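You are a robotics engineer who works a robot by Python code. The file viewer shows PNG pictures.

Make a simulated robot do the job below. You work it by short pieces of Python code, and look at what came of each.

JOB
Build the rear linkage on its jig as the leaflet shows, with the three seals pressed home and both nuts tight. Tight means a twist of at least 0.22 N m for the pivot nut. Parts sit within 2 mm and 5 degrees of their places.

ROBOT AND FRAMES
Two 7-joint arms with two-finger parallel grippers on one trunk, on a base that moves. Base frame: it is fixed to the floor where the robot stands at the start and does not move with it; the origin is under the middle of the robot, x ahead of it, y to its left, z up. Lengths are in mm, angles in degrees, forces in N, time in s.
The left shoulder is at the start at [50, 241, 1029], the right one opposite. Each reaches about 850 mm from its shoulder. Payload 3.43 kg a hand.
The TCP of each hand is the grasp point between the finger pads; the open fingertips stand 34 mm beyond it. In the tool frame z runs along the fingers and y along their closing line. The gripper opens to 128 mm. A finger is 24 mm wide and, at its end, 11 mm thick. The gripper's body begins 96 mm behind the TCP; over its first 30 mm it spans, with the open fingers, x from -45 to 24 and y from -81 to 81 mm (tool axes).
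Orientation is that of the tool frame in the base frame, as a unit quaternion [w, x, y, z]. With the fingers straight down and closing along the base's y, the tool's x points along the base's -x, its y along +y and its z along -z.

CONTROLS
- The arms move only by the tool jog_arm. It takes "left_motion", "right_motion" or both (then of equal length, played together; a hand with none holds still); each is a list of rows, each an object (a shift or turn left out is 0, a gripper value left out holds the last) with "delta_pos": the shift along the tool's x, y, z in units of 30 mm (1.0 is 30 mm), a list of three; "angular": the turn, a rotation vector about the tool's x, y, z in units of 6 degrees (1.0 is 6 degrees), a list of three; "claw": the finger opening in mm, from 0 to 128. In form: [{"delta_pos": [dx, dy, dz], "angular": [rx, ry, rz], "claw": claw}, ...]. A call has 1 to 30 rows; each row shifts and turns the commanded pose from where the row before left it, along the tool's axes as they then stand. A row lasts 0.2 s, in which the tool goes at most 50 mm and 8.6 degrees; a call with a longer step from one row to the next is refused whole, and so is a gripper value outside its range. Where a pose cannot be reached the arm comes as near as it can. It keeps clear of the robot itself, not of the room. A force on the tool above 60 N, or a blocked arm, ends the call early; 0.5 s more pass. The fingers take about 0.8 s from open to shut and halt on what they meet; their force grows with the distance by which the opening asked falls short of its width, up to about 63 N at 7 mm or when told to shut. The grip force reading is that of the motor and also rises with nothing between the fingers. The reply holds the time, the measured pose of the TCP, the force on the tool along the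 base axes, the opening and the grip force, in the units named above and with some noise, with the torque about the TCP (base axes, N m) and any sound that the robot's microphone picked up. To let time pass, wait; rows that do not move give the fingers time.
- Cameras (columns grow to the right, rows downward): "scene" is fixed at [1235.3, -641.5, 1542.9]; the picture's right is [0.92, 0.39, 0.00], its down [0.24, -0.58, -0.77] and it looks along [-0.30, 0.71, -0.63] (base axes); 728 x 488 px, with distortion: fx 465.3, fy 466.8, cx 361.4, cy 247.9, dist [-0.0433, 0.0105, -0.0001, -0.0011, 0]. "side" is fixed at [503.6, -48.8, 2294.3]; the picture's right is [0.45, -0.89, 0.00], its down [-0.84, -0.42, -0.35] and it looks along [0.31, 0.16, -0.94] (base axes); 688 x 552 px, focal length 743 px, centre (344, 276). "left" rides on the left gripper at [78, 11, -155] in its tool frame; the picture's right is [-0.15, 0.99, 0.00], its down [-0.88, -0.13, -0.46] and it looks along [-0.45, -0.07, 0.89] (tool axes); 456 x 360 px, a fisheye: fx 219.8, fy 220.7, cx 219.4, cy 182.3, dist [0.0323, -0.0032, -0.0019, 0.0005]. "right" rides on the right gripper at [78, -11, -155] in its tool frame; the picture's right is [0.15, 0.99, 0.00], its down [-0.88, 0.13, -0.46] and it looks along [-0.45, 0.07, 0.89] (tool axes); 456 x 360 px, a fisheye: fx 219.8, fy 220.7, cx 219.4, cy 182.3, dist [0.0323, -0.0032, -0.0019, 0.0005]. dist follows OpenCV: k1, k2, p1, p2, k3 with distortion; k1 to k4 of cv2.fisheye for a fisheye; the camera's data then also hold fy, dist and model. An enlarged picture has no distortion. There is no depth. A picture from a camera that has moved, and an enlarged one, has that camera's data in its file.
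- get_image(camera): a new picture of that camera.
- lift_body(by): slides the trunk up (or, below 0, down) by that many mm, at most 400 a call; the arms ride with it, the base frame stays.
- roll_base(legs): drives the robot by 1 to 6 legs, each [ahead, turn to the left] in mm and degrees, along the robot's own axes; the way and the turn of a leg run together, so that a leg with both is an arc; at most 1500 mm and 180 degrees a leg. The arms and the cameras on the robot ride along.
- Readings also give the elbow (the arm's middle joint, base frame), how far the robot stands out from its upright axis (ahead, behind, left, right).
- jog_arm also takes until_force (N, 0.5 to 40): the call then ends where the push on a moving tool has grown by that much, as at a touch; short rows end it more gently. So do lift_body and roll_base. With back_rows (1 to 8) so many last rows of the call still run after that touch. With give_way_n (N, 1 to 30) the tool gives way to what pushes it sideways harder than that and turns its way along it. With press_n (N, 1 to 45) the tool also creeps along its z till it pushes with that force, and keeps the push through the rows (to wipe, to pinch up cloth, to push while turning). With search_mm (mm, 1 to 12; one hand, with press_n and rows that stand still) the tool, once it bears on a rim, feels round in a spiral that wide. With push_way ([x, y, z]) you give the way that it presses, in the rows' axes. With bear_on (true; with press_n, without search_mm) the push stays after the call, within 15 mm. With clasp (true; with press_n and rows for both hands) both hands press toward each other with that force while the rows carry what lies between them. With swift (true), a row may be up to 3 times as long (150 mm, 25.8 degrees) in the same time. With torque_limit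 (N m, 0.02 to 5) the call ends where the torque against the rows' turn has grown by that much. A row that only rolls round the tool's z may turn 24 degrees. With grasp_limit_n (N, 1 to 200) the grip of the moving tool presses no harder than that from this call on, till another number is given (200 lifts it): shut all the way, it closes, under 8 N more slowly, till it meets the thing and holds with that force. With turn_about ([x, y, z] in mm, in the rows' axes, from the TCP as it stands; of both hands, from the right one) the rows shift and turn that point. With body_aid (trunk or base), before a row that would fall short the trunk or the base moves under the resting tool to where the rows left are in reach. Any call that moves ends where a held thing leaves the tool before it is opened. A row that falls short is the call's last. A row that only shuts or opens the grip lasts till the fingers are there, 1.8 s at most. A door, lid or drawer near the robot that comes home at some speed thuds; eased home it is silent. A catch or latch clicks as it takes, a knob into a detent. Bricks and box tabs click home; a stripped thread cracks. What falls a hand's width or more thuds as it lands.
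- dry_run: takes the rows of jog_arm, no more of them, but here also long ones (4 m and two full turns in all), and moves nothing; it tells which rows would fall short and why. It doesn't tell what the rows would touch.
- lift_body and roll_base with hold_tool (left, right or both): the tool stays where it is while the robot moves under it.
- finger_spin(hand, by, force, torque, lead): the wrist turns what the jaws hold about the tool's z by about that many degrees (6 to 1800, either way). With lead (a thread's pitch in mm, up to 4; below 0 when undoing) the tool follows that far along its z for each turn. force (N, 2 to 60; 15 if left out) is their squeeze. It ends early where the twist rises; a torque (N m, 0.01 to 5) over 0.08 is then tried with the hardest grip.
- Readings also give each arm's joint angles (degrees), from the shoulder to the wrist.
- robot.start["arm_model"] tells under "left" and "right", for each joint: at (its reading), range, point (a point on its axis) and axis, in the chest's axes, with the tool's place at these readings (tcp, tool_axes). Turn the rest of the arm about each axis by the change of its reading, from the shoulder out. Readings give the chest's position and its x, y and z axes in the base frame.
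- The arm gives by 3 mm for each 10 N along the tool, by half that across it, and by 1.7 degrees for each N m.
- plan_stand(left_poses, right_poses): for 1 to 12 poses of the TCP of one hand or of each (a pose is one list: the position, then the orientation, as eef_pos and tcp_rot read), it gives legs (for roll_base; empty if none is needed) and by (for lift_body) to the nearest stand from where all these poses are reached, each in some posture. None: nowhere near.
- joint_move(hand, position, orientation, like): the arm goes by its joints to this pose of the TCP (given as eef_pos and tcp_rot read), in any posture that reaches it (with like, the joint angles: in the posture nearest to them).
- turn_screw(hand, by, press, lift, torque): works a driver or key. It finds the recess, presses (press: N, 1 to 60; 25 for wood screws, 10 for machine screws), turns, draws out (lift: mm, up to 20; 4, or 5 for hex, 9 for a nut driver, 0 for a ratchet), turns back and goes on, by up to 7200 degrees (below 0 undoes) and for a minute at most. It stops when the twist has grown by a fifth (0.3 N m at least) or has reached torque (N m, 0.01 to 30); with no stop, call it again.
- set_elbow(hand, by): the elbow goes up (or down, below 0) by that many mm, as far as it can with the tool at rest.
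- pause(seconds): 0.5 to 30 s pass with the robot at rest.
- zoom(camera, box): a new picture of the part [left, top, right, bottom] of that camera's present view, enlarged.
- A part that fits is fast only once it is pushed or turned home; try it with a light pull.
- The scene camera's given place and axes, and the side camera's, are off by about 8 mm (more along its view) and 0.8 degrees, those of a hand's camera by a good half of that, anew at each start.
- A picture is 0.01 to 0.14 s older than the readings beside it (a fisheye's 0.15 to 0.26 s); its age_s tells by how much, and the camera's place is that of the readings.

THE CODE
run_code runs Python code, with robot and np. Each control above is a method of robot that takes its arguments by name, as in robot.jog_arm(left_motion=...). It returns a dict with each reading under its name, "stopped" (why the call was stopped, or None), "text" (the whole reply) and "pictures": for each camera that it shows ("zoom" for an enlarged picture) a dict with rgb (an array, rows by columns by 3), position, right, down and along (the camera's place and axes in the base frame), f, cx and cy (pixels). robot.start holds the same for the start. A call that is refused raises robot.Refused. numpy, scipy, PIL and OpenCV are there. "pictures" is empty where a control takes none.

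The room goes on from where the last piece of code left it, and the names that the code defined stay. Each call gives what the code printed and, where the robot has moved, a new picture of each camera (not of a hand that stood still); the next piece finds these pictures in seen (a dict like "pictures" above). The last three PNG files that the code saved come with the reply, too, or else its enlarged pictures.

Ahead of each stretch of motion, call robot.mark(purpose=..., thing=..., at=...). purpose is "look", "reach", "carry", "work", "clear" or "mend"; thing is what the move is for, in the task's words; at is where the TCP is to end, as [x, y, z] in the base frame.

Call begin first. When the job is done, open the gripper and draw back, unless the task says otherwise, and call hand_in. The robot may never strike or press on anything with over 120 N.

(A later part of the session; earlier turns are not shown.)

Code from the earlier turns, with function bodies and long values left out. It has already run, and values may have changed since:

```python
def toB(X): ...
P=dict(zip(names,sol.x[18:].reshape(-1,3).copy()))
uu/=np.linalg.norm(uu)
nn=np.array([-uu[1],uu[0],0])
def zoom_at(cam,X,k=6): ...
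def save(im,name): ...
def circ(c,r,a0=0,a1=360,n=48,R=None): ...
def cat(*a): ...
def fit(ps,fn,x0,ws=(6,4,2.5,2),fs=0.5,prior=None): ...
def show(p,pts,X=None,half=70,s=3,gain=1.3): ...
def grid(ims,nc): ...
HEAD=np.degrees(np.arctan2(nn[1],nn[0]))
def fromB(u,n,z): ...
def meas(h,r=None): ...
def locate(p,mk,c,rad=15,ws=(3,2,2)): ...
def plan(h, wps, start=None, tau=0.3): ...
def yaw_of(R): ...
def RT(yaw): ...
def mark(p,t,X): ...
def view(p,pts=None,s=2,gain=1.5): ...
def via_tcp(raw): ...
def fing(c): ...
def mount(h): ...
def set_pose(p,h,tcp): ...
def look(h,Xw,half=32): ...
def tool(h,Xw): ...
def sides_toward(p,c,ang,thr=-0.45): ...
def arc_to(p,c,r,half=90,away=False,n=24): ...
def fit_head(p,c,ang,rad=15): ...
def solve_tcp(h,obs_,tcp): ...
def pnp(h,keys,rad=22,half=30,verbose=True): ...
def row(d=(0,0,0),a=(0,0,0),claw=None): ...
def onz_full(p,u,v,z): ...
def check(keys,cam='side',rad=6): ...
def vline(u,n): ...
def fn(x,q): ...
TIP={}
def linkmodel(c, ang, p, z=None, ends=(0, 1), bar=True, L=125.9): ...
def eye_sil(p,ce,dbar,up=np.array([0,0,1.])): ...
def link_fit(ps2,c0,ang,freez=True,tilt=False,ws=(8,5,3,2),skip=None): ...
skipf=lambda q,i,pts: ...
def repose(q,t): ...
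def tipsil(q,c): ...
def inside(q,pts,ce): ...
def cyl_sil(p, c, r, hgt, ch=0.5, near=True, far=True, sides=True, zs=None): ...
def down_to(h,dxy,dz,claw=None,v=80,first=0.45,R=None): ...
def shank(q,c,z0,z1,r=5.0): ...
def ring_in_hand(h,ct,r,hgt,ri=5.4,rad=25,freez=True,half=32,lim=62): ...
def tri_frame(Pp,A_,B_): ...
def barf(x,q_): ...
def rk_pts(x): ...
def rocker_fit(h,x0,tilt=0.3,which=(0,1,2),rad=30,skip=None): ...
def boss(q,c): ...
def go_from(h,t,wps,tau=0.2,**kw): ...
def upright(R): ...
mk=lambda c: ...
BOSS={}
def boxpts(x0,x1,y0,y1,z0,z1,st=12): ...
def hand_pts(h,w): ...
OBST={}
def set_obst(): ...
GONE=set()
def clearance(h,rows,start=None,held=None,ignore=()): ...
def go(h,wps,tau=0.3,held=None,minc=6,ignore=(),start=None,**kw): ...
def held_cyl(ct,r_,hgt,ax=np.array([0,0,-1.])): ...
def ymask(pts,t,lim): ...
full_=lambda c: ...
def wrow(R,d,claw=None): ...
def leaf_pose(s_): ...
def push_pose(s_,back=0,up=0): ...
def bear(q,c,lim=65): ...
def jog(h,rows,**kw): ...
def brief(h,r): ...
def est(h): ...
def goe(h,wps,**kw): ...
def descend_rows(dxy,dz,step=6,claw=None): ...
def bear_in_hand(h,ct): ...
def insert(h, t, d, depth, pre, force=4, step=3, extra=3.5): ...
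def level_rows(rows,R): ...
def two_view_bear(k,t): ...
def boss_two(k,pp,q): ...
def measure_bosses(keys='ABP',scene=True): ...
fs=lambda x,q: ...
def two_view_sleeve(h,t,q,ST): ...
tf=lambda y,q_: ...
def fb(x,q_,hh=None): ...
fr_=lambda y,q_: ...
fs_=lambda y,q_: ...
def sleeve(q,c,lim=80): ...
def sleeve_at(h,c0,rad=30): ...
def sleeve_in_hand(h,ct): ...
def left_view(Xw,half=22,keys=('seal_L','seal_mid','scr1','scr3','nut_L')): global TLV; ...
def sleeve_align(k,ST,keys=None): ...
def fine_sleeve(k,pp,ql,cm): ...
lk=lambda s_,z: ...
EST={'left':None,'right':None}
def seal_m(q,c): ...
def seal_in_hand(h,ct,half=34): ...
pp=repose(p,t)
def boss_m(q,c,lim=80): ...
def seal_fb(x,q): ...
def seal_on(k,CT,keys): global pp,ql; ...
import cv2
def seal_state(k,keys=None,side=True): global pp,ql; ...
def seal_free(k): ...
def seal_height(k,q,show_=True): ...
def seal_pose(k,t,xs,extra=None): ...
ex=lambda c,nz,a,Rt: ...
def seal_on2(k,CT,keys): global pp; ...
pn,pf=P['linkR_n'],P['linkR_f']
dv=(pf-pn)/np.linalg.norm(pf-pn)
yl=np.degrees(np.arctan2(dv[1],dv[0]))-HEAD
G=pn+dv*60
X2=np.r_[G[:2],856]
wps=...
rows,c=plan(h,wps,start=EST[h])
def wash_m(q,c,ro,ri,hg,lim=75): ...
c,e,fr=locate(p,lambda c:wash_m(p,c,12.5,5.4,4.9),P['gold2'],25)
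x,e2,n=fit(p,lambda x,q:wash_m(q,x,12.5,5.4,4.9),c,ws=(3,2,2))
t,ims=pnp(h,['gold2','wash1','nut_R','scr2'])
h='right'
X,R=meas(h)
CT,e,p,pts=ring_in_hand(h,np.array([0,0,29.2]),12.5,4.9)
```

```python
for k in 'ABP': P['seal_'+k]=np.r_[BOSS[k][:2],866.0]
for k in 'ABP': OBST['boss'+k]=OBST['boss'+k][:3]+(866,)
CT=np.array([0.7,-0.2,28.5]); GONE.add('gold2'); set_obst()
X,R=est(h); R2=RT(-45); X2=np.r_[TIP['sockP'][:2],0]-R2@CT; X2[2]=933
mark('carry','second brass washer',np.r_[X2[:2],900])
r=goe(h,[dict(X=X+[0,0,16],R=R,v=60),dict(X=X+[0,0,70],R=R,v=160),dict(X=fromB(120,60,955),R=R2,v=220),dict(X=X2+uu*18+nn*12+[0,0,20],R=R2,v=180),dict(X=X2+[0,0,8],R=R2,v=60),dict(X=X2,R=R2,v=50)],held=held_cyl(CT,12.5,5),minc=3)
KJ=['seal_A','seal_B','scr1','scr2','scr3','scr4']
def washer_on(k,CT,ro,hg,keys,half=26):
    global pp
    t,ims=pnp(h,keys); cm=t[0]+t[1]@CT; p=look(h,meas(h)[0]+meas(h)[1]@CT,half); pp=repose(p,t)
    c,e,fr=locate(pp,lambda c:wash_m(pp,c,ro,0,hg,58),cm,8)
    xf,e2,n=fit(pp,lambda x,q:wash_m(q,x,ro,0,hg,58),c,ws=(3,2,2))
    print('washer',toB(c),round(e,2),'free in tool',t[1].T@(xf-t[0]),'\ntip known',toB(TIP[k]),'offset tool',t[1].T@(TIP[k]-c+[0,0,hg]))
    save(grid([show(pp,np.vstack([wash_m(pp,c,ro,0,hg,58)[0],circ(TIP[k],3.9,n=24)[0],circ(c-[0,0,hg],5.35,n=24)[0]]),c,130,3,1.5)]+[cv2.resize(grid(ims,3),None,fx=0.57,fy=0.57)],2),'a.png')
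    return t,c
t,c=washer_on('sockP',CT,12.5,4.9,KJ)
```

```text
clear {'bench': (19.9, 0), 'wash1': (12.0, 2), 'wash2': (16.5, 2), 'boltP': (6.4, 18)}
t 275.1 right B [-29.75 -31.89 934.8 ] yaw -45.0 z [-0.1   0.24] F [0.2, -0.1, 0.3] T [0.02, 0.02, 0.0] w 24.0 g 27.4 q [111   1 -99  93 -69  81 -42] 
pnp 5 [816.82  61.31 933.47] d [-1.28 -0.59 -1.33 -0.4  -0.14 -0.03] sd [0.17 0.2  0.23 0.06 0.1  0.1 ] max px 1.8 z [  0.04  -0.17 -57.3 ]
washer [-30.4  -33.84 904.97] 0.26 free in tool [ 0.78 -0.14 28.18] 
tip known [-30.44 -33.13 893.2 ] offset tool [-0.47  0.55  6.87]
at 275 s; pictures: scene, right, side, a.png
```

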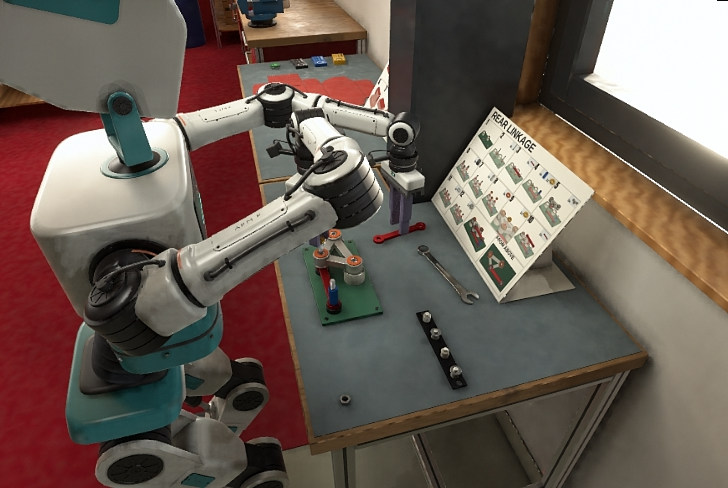

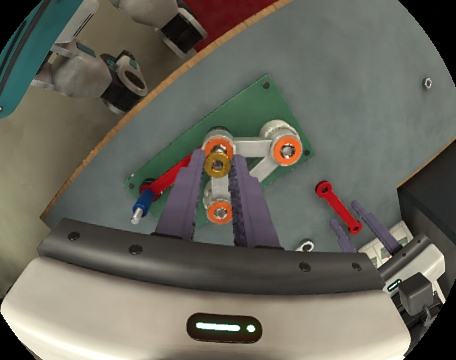

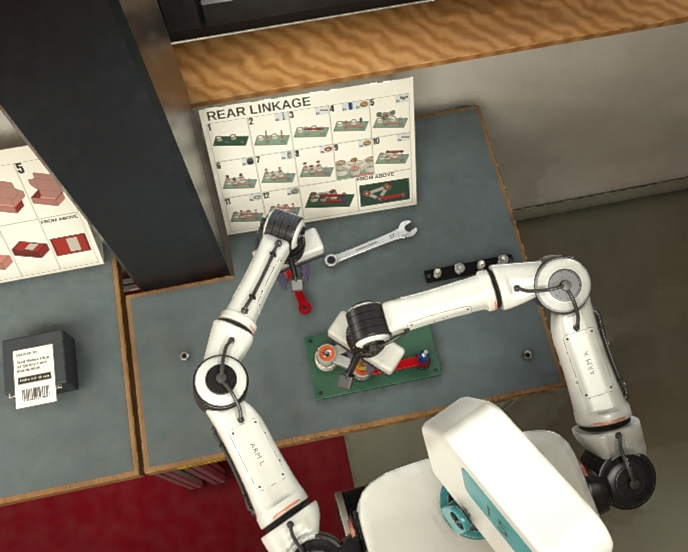

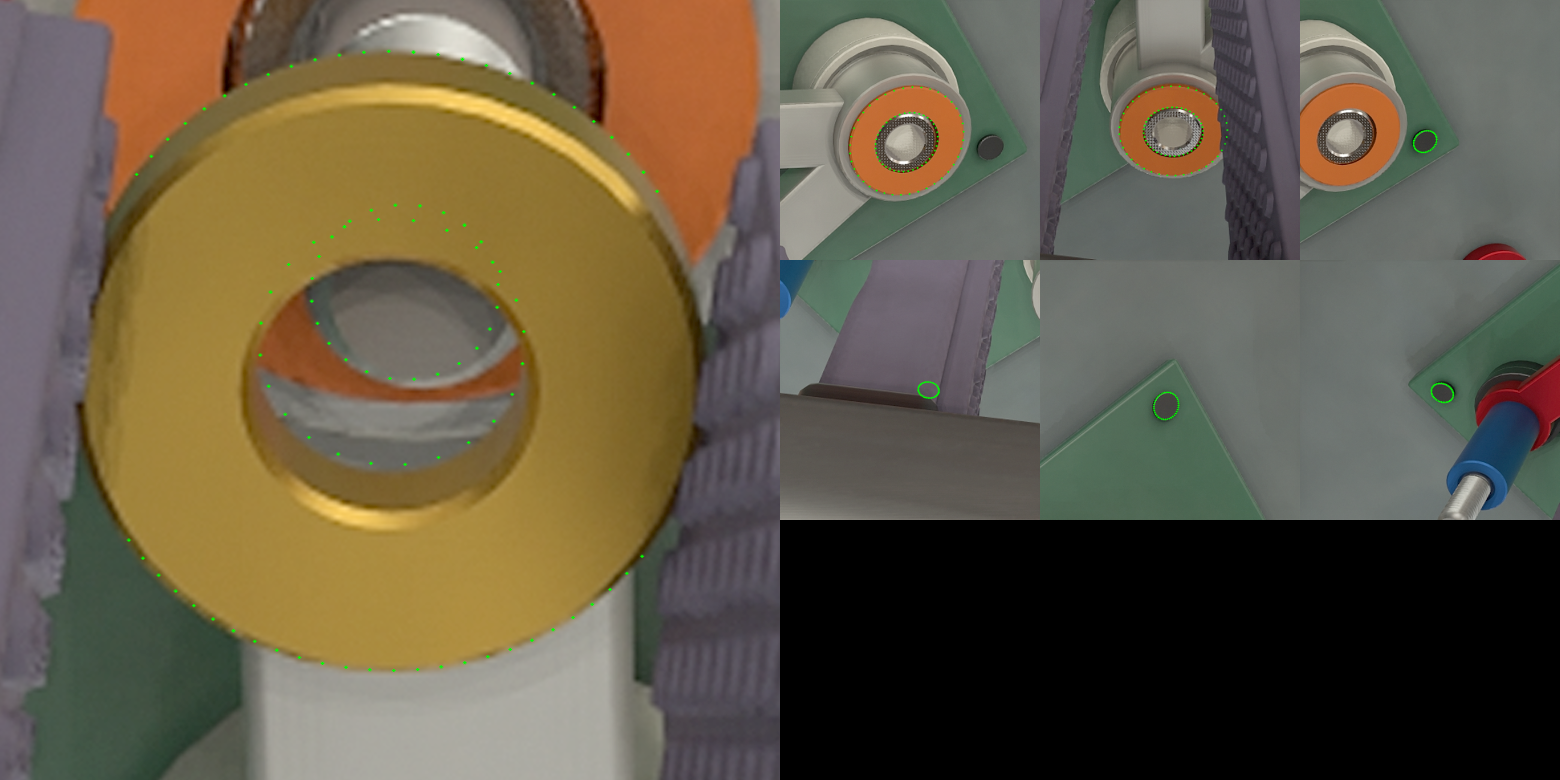

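```python
r=jog(h,[row((-0.5,1.2,2)),row((0,0,2)),row((0,0,1.3))],until_force=4)
t,c=washer_on('sockP',CT,12.5,4.9,['seal_A','seal_B','scr1','scr3','scr4'])
```

```text
t 276.1 right B [-30.99 -31.03 929.5 ] yaw -45.0 z [0.01 0.23] F [0.4, 0.2, 0.4] T [-0.03, -0.03, 0.03] w 24.0 g 26.9 q [ 111    1 -100   93  -69   80  -42] 
pnp 5 [818.03  61.97 927.97] d [ 0.03 -1.43 -1.53 -0.54  0.12 -0.01] sd [0.15 0.19 0.22 0.06 0.09 0.09] max px 2.7 z [ -0.11  -0.31 -57.3 ]
washer [-30.15 -32.58 899.47] 0.23 free in tool [ 0.77 -0.15 28.21] 
tip known [-30.44 -33.13 893.2 ] offset tool [ 0.59 -0.17  1.38]
at 276 s; pictures: scene, right, side, a.png
```

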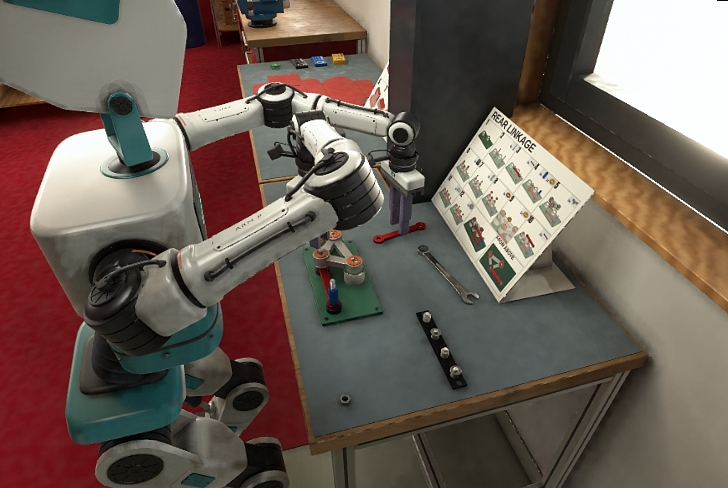

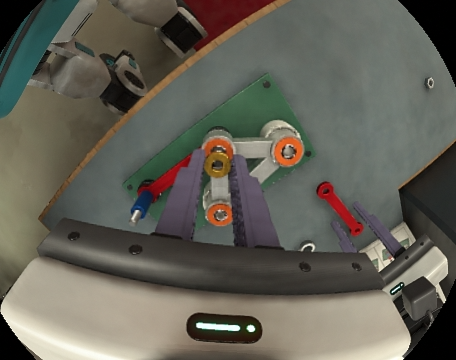

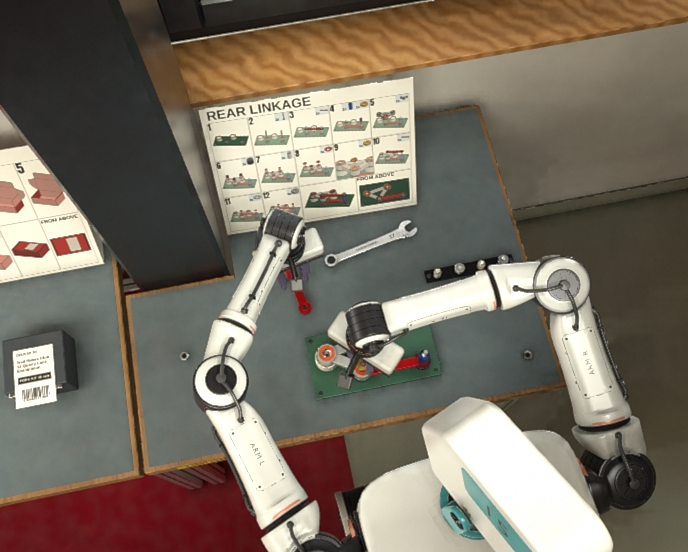

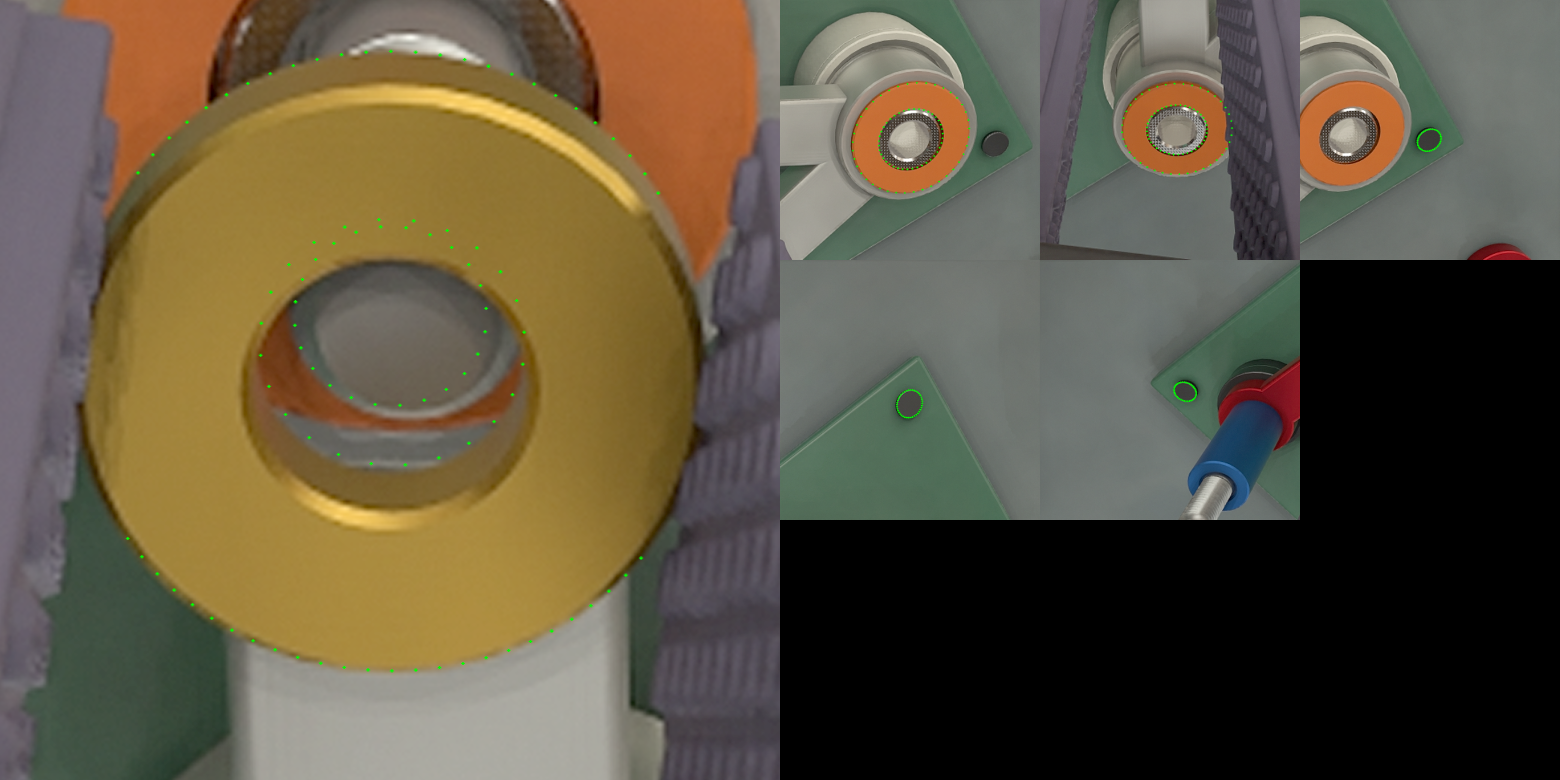

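```python
z0=meas(h)[0][2]
rows=[row((0.6,0.35,0.8)),row((0,0,1.5)),row((0,0,2)),row((0,0,3))]+[row((0,0,4.6))]*4+[row((0,0,1.6))]*4
r=jog(h,rows,until_force=5); print('down',z0-meas(h)[0][2])
t,c=washer_on('sockP',CT,12.5,4.9,['seal_A','seal_B','scr1','scr3','scr4'])
```

```text
t 279.1 right B [-30.22 -32.15 900.4 ] yaw -45.0 z [0.01 0.23] F [-0.6, -0.1, -0.1] T [0.04, -0.03, 0.0] w 24.0 g 27.2 q [ 108    0 -102   94  -72   78  -41] STOP
  > stopped in row 12 
down 29.100000000000023
pnp 4 [817.42  62.11 898.76] d [-0.18  0.01 -1.64 -0.48  0.09 -0.12] sd [0.12 0.14 0.22 0.08 0.08 0.05] max px 2.3 z [ -0.08  -0.25 -57.3 ]
washer [-30.57 -32.89 870.26] 0.23 free in tool [ 0.56 -0.13 28.53] 
tip known [-30.44 -33.13 893.2 ] offset tool [  0.09  -0.39 -27.83]
at 279 s; pictures: scene, right, side, a.png
```

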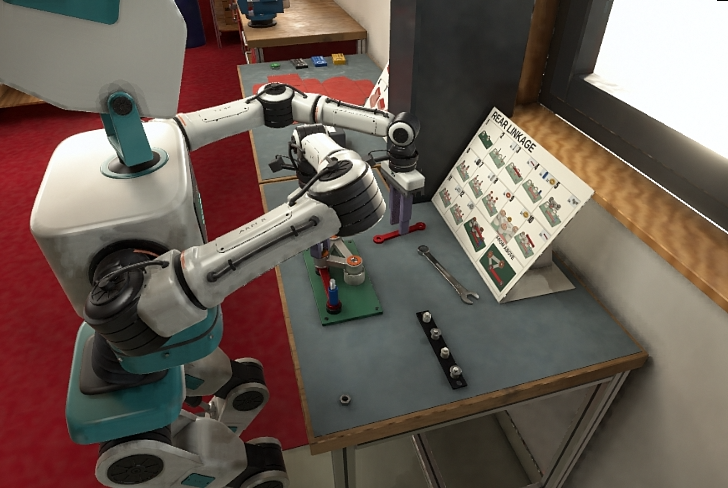

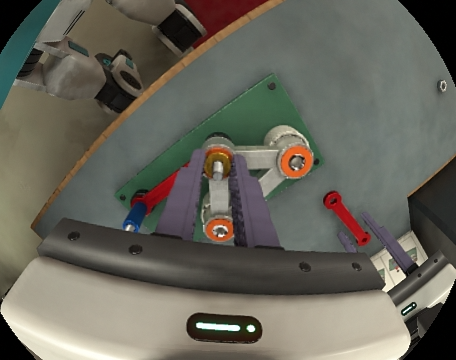

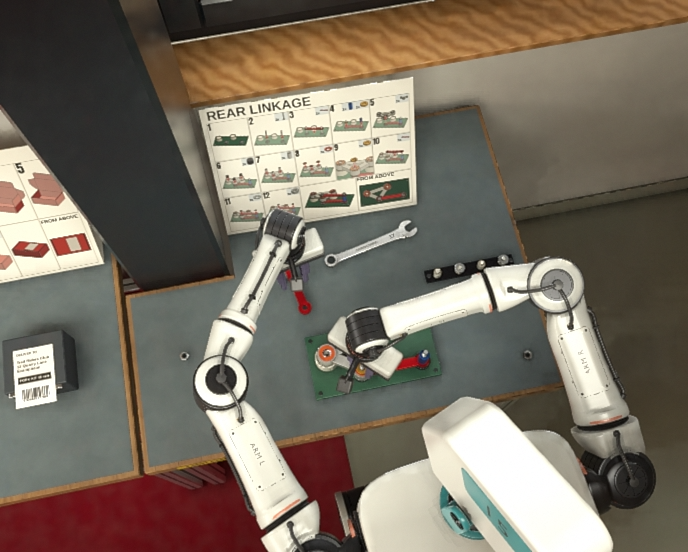

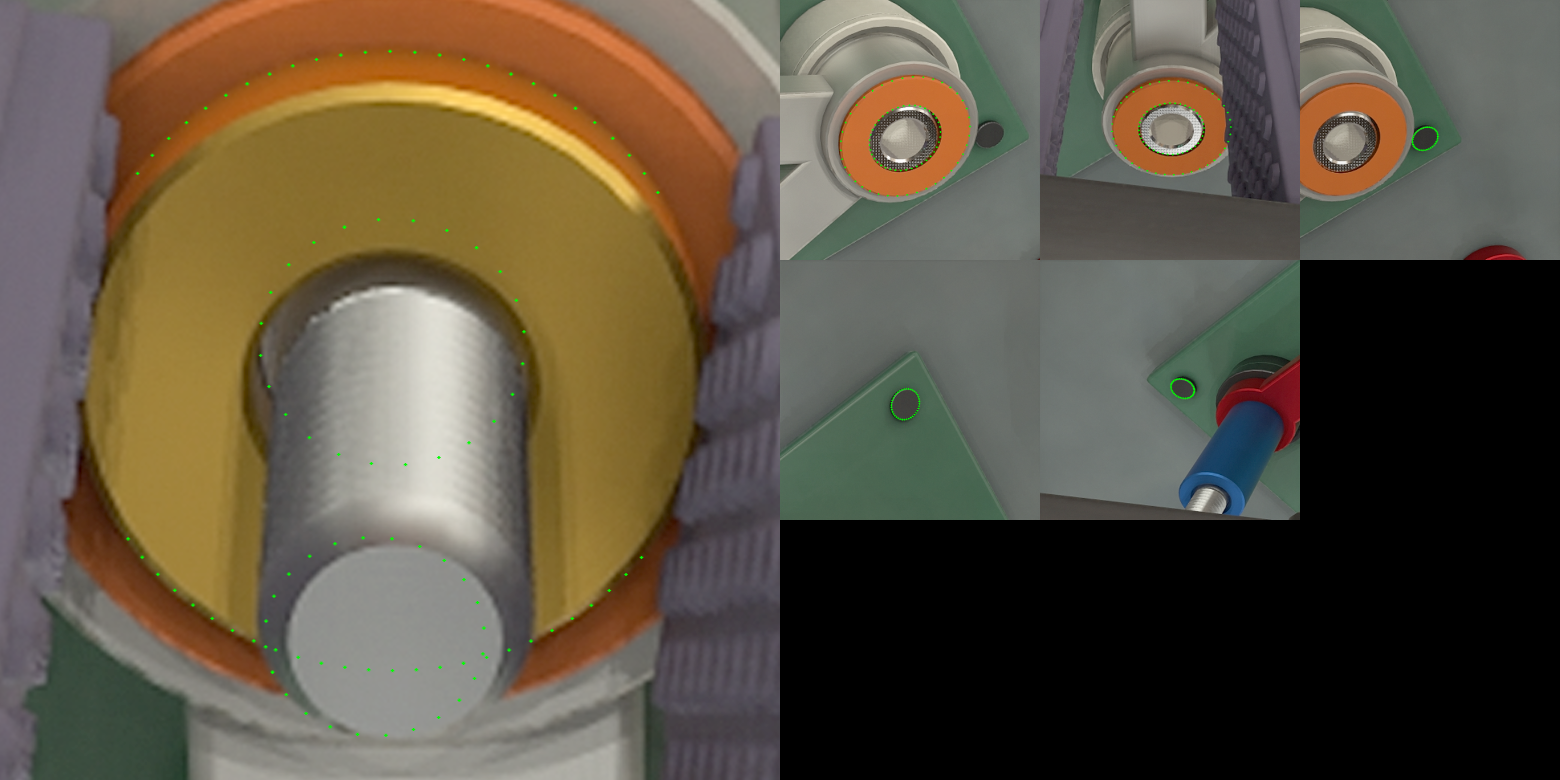

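```python
X,R=meas(h); EST[h]=(X,RT(-45)); mark('clear','second brass washer',X+[0,0,42])
r=jog(h,[row(claw=33)],grasp_limit_n=200)
X2=np.r_[P['wash2'][:2],P['wash2'][2]+34+16]; mark('reach','first steel washer',X2)
r=goe(h,[dict(X=X+[0,0,58],R=RT(-45),v=110),dict(X=fromB(120,50,958),R=RT(-45),v=220),dict(X=X2+[0,0,45],R=RT(-45),v=220),dict(X=X2,R=RT(-45),v=90)],ignore=('bossP',),minc=4)
EST[h]=None
h='left'; pn,pf=P['linkR_n'],P['linkR_f']
p0=look(h,pn,30); p1=look(h,pf,30)
es,x,e,ims=link_fit([(p0,0),(p1,1)],pn,HEAD+yl)
print([tool(h,q) for q in es],x[3]-HEAD,e,yaw_of(meas(h)[1])); save(grid(ims,2),'a.png')
```

```text
t 279.9 right B [-30.22 -32.15 900.3 ] yaw -45.0 z [0.01 0.23] F [-0.8, -0.9, 0.6] T [0.01, -0.01, -0.03] w 32.9 g 0.1 q [ 108    0 -102   94  -72   78  -41] 
clear {'wash2': (13.4, 18), 'boltP': (10.9, 0), 'bossA': (28.7, 0)}
t 283.7 right B [318.31 147.95 870.4 ] yaw -44.9 z [ 0.33 -0.25] F [0.2, 0.2, -0.9] T [-0.01, -0.04, -0.03] w 32.9 g 0.1 q [ 102   47 -107   86  -81   83  -94] 
[array([60.55, -0.83, 45.75]), array([-65.28,   1.23,  45.53])] 12.022915145239821 0.5108161434638627 11.084191733403884
at 284 s; pictures: scene, right, side, a.png
```

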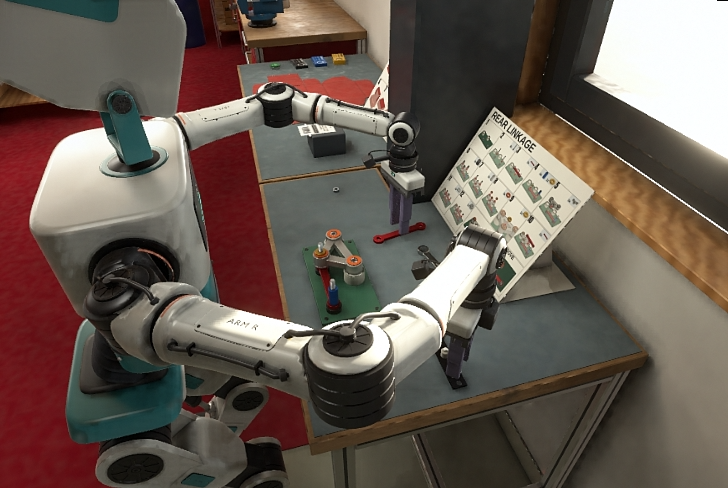

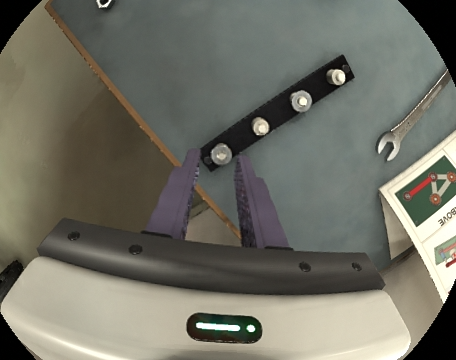

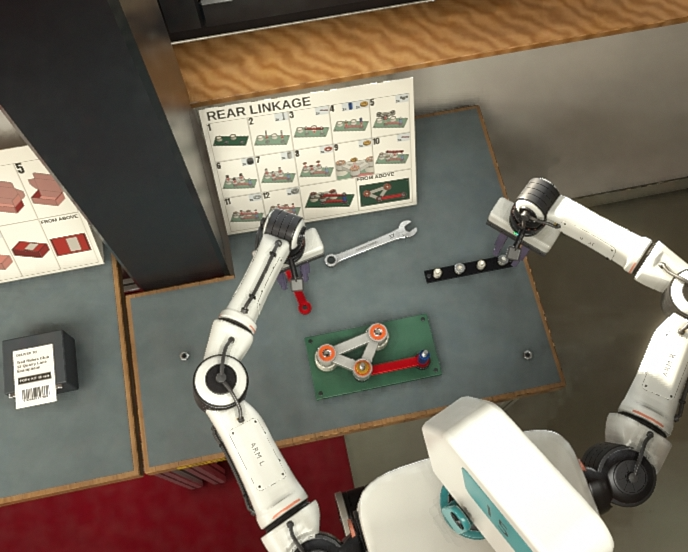

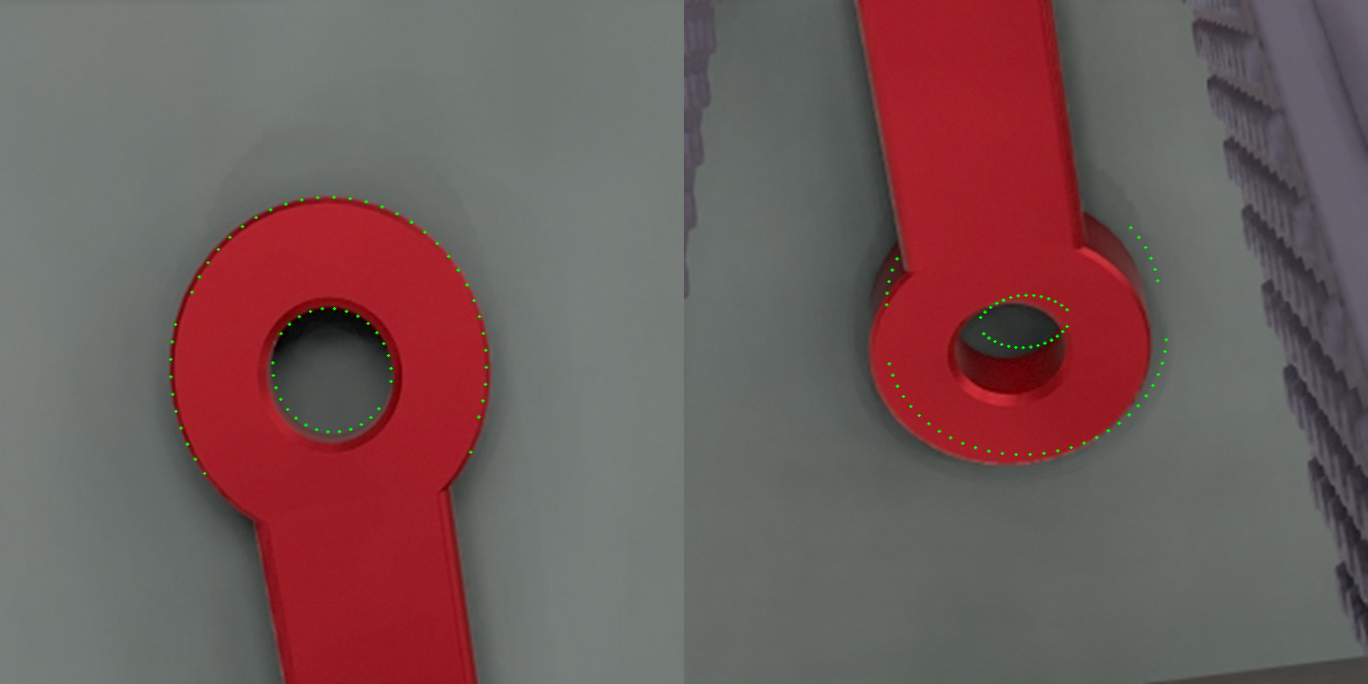

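```python
c0=es[0]+[0,0,1.0]
es,x,e,ims=link_fit([(p0,0),(p1,1)],c0,HEAD+11.2,ws=(6,4,3,2))
print([tool(h,q) for q in es],x[3]-HEAD,e); save(grid(ims,2),'a.png')
```

```text
[array([60.59, -0.74, 44.53]), array([-65.26,  -0.5 ,  44.32])] 11.192922693654971 0.44730554944246204
at 284 s; pictures: a.png
```

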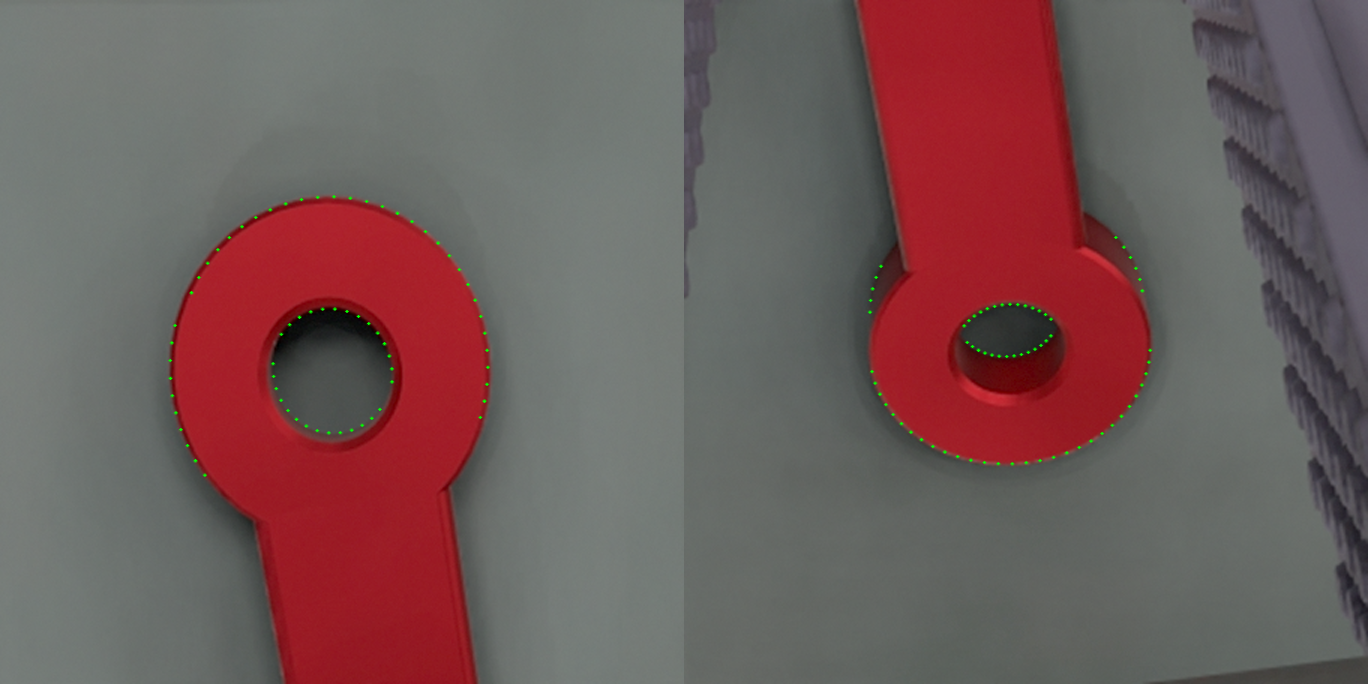

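```python
EST[h]=None; X,R=meas(h); mark('reach','upper red link',X+R@np.array([-1.5,-0.6,16.8]))
r=jog(h,descend_rows((-1.5,-0.6),16.8,claw=28)+[row(claw=0)],grasp_limit_n=45)
def link_in_hand(e0,e1,tilt=True):
    X,R=meas(h); a,b=X+R@e0,X+R@e1; p0=look(h,a,30); p1=look(h,b,30); dv=b-a
    es,x,e,ims=link_fit([(p0,0),(p1,1)],a,np.degrees(np.arctan2(dv[1],dv[0])),ws=(8,5,3,2),skip=skipf,tilt=tilt)
    return [tool(h,q) for q in es],e,ims,p0,p1
E,e,ims,p0,p1=link_in_hand(np.array([62,0,27.6]),np.array([-63.8,0,27.6]),False); print(E,e); save(grid(ims,2),'a.png')
```

```text
t 286.6 left B [-129.51  191.9   837.6 ] yaw 11.1 z [ 0.1  -0.21] F [-1.0, -0.1, 1.5] T [-0.11, 0.12, -0.04] w 17.0 g 34.3 q [  92   18 -101   56   98  -83   44] 
[array([61.91, -0.12, 27.88]), array([-63.94,  -0.04,  27.67])] 0.2804830912638452
at 287 s; pictures: scene, left, side, a.png
```

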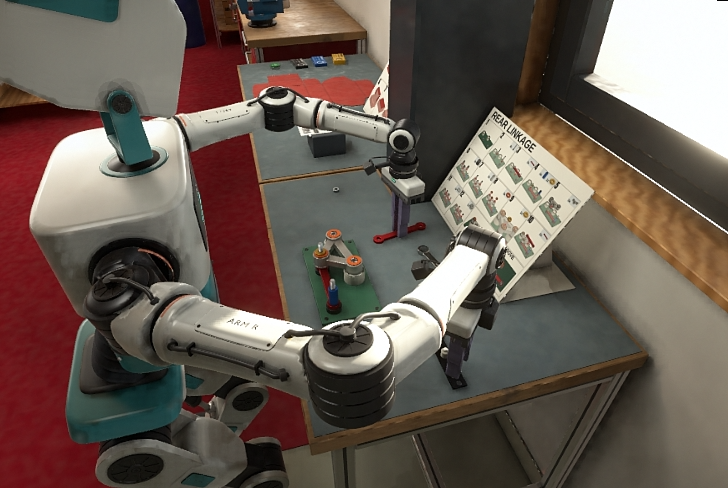

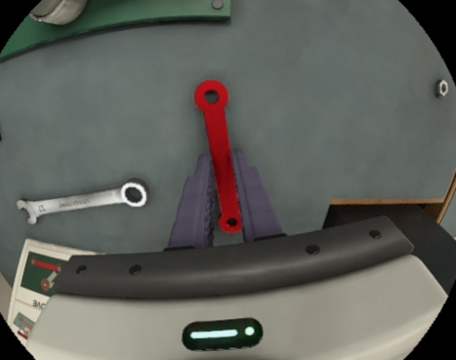

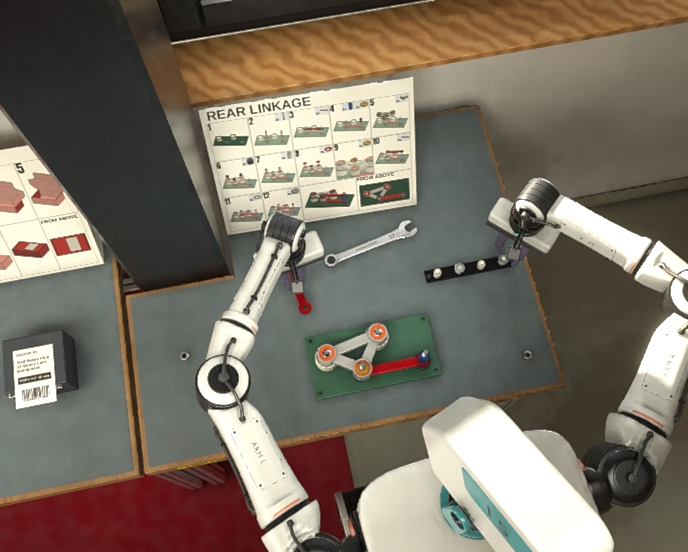

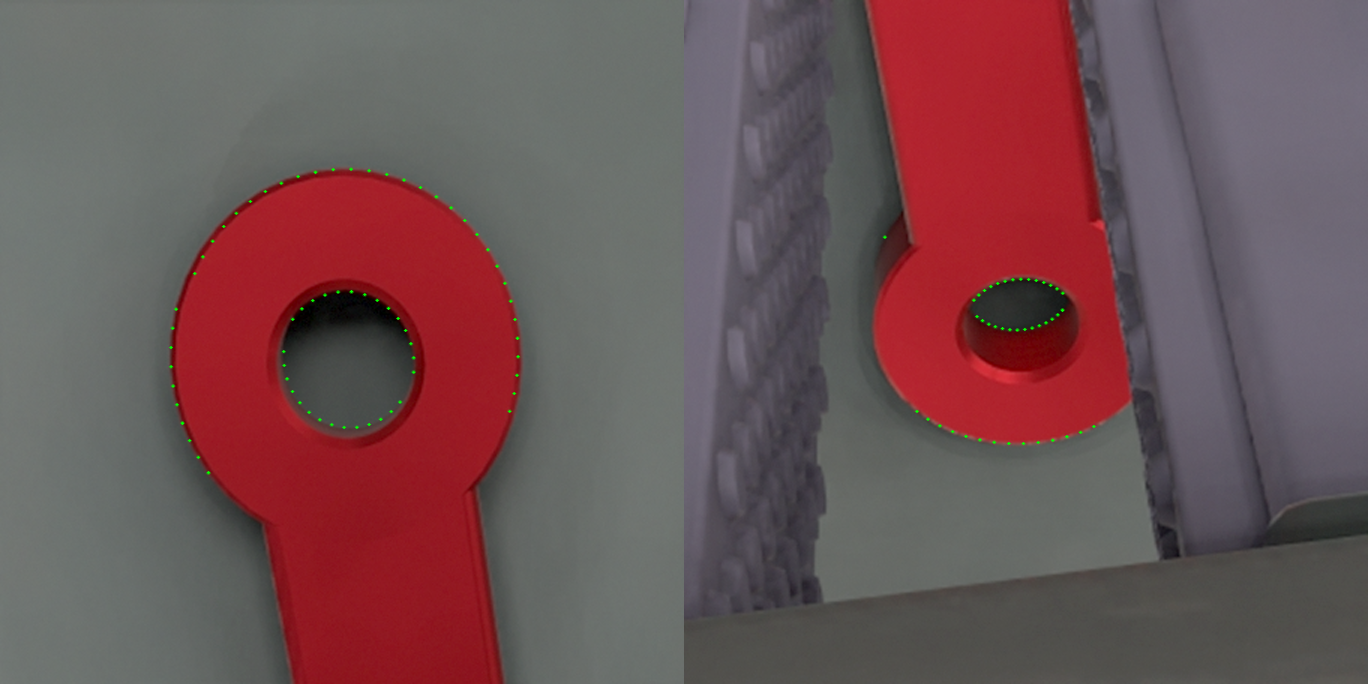

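```python
X,R=est(h); dPQ=TIP['sockQ']-TIP['sockP']; yq=np.degrees(np.arctan2(dPQ[1],dPQ[0]))-HEAD; R2=RT(yq); print(yq,np.linalg.norm(dPQ))
X2=(TIP['sockP']+TIP['sockQ'])/2-R2@((E[0]+E[1])/2); X2[2]=935.5
held=np.vstack([held_cyl(E[0],14,8),held_cyl(E[1],14,8)]+[held_cyl(E[0]*s+E[1]*(1-s),9,8) for s in np.linspace(0.15,0.85,7)])
mark('carry','upper red link',np.r_[X2[:2],907])
r=goe(h,[dict(X=X+[0,0,45],R=R,v=110),dict(X=fromB(-100,150,950),R=RT(-12),v=190),dict(X=fromB(-15,25,962),R=RT(-72),v=200),dict(X=X2+[0,0,14],R=R2,v=140),dict(X=X2,R=R2,v=50)],held=held,minc=3)
KJ2=['seal_A','seal_B','scr1','scr2','scr3','scr4']
t,ims=pnp(h,KJ2); E2,e,ims2,p0,p1=link_in_hand(E[0],E[1],False); print(E2,e)
for i,k in enumerate(('sockP','sockQ')): print(k,t[1].T@(TIP[k]-t[0])-E2[i])
pp0,pp1=repose(p0,t),repose(p1,t)
save(grid([view(pp0,np.vstack([circ(TIP['sockP'],3.9,n=20)[0]]),1.5),view(pp1,np.vstack([circ(TIP['sockQ'],3.9,n=20)[0],circ(TIP['sockQ']-[0,0,22],10,n=30)[0]]),1.5)],2),'a.png'); save(grid(ims,3),'b.png')
```

```text
-90.08762099771222 126.00260636911149
clear {'bench': (1.9, 0), 'boltP': (6.7, 20), 'boltQ': (6.9, 20), 'spacer': (28.8, 20)}
t 290.8 left B [ 30.2  -34.55 936.3 ] yaw -89.8 z [ 0.21 -0.1 ] F [-0.1, -0.1, -0.4] T [-0.02, 0.01, 0.01] w 17.0 g 34.5 q [102  17 -90 107 102 -90  -4] 
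pnp 5 [852.91  11.62 935.72] d [-0.39 -1.68 -0.58 -0.22 -0.22 -0.18] sd [0.21 0.19 0.14 0.07 0.09 0.03] max px 1.8 z [  0.43  -0.32 -57.3 ]
[array([61.84, -0.02, 27.29]), array([-64.  ,   0.1 ,  27.75])] 0.7101253675861281
sockP [ 0.24  2.73 14.68]
sockQ [ 0.09  2.34 15.36]
at 291 s; pictures: scene, left, side, a.png, b.png
```

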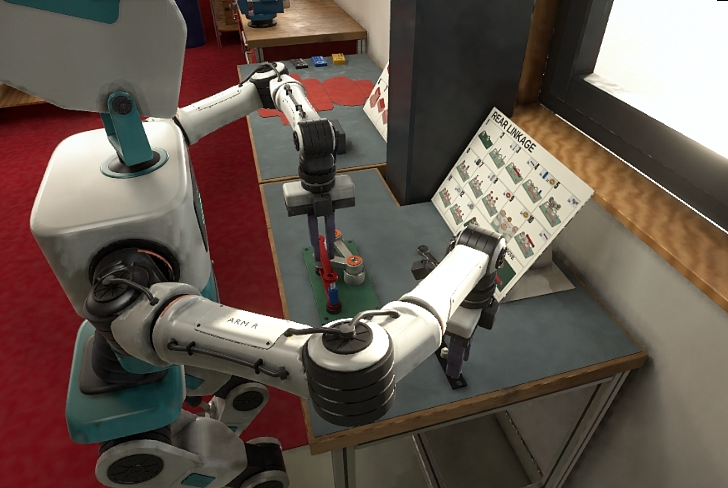

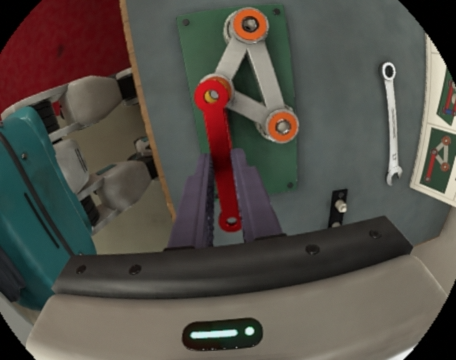

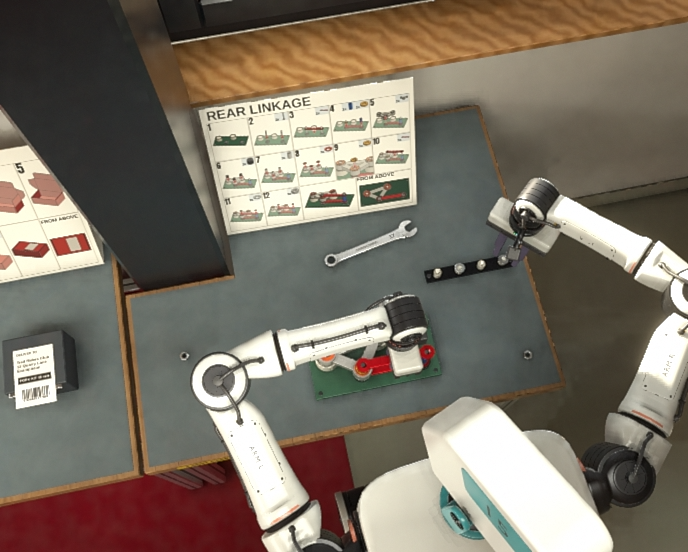

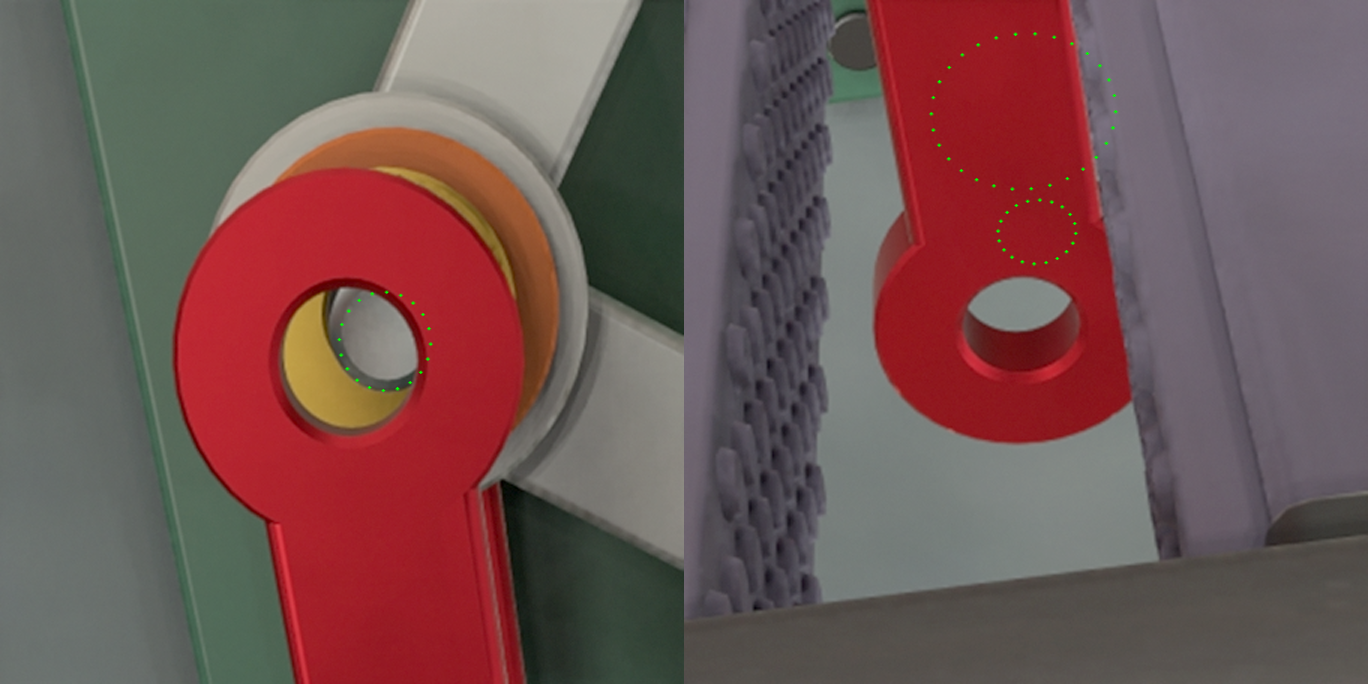

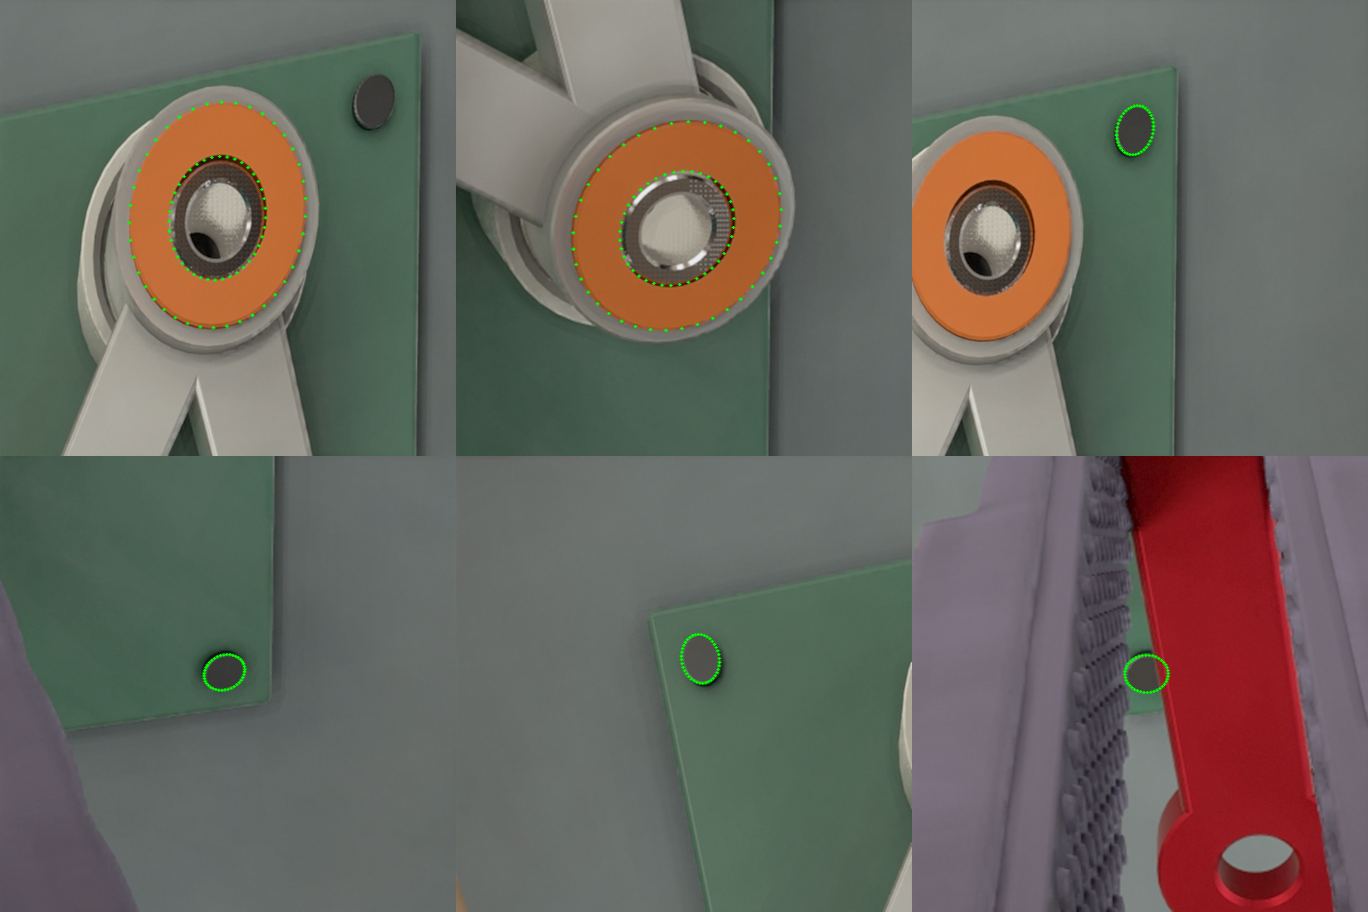

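```python
r=jog(h,[row((0.35,2.45,2),(0,0,0.1)),row((0,0,2)),row((0,0,1))],until_force=4)
def link_check():
    t,ims=pnp(h,['seal_A','seal_B','scr1','scr2','scr3']); X,R=meas(h)
    p0=repose(look(h,X+R@E[0],22),t); en=t[0]+t[1]@E[0]; ef=t[0]+t[1]@E[1]
    ct_,e,fr=locate(p0,lambda c:circ(c,3.5,n=24),TIP['sockP'],8); print('tip P seen',toB(ct_),round(e,2),'offset',t[1].T@(ct_-en))
    print('Q by pose',t[1].T@(TIP['sockQ']-ef))
    s=zoom_at('scene',TIP['sockQ']+[0,0,3]); s=s[0] if isinstance(s,tuple) else s
    ov=np.vstack([circ(ef,14,n=30)[0],circ(ef,5.4,n=16)[0],circ(TIP['sockQ']-[0,0,22.2],10,n=24)[0]])
    save(grid([show(p0,circ(ct_,3.5,n=20)[0],en,120,2,1.5),show(s,ov,TIP['sockQ'],100,3,1.5)],2),'a.png')
    return t,s,ef
t,s,ef=link_check()
```

```text
t 291.7 left B [ 29.95 -31.16 929.7 ] yaw -90.3 z [ 0.16 -0.2 ] F [0.3, -0.4, -1.0] T [-0.03, 0.0, 0.0] w 17.0 g 34.8 q [102  17 -90 107 102 -90  -5] 
pnp 4 [854.67  13.47 930.91] d [-1.13 -2.13  1.21 -0.25 -0.32 -0.18] sd [0.18 0.18 0.18 0.09 0.08 0.03] max px 1.7 z [  0.48  -0.45 -57.3 ]
tip P seen [-30.95 -32.75 893.2 ] 0.48 offset [0.39 0.22 9.13]
Q by pose [-0.27  0.51 10.78]
at 292 s; pictures: scene, left, side, a.png
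```

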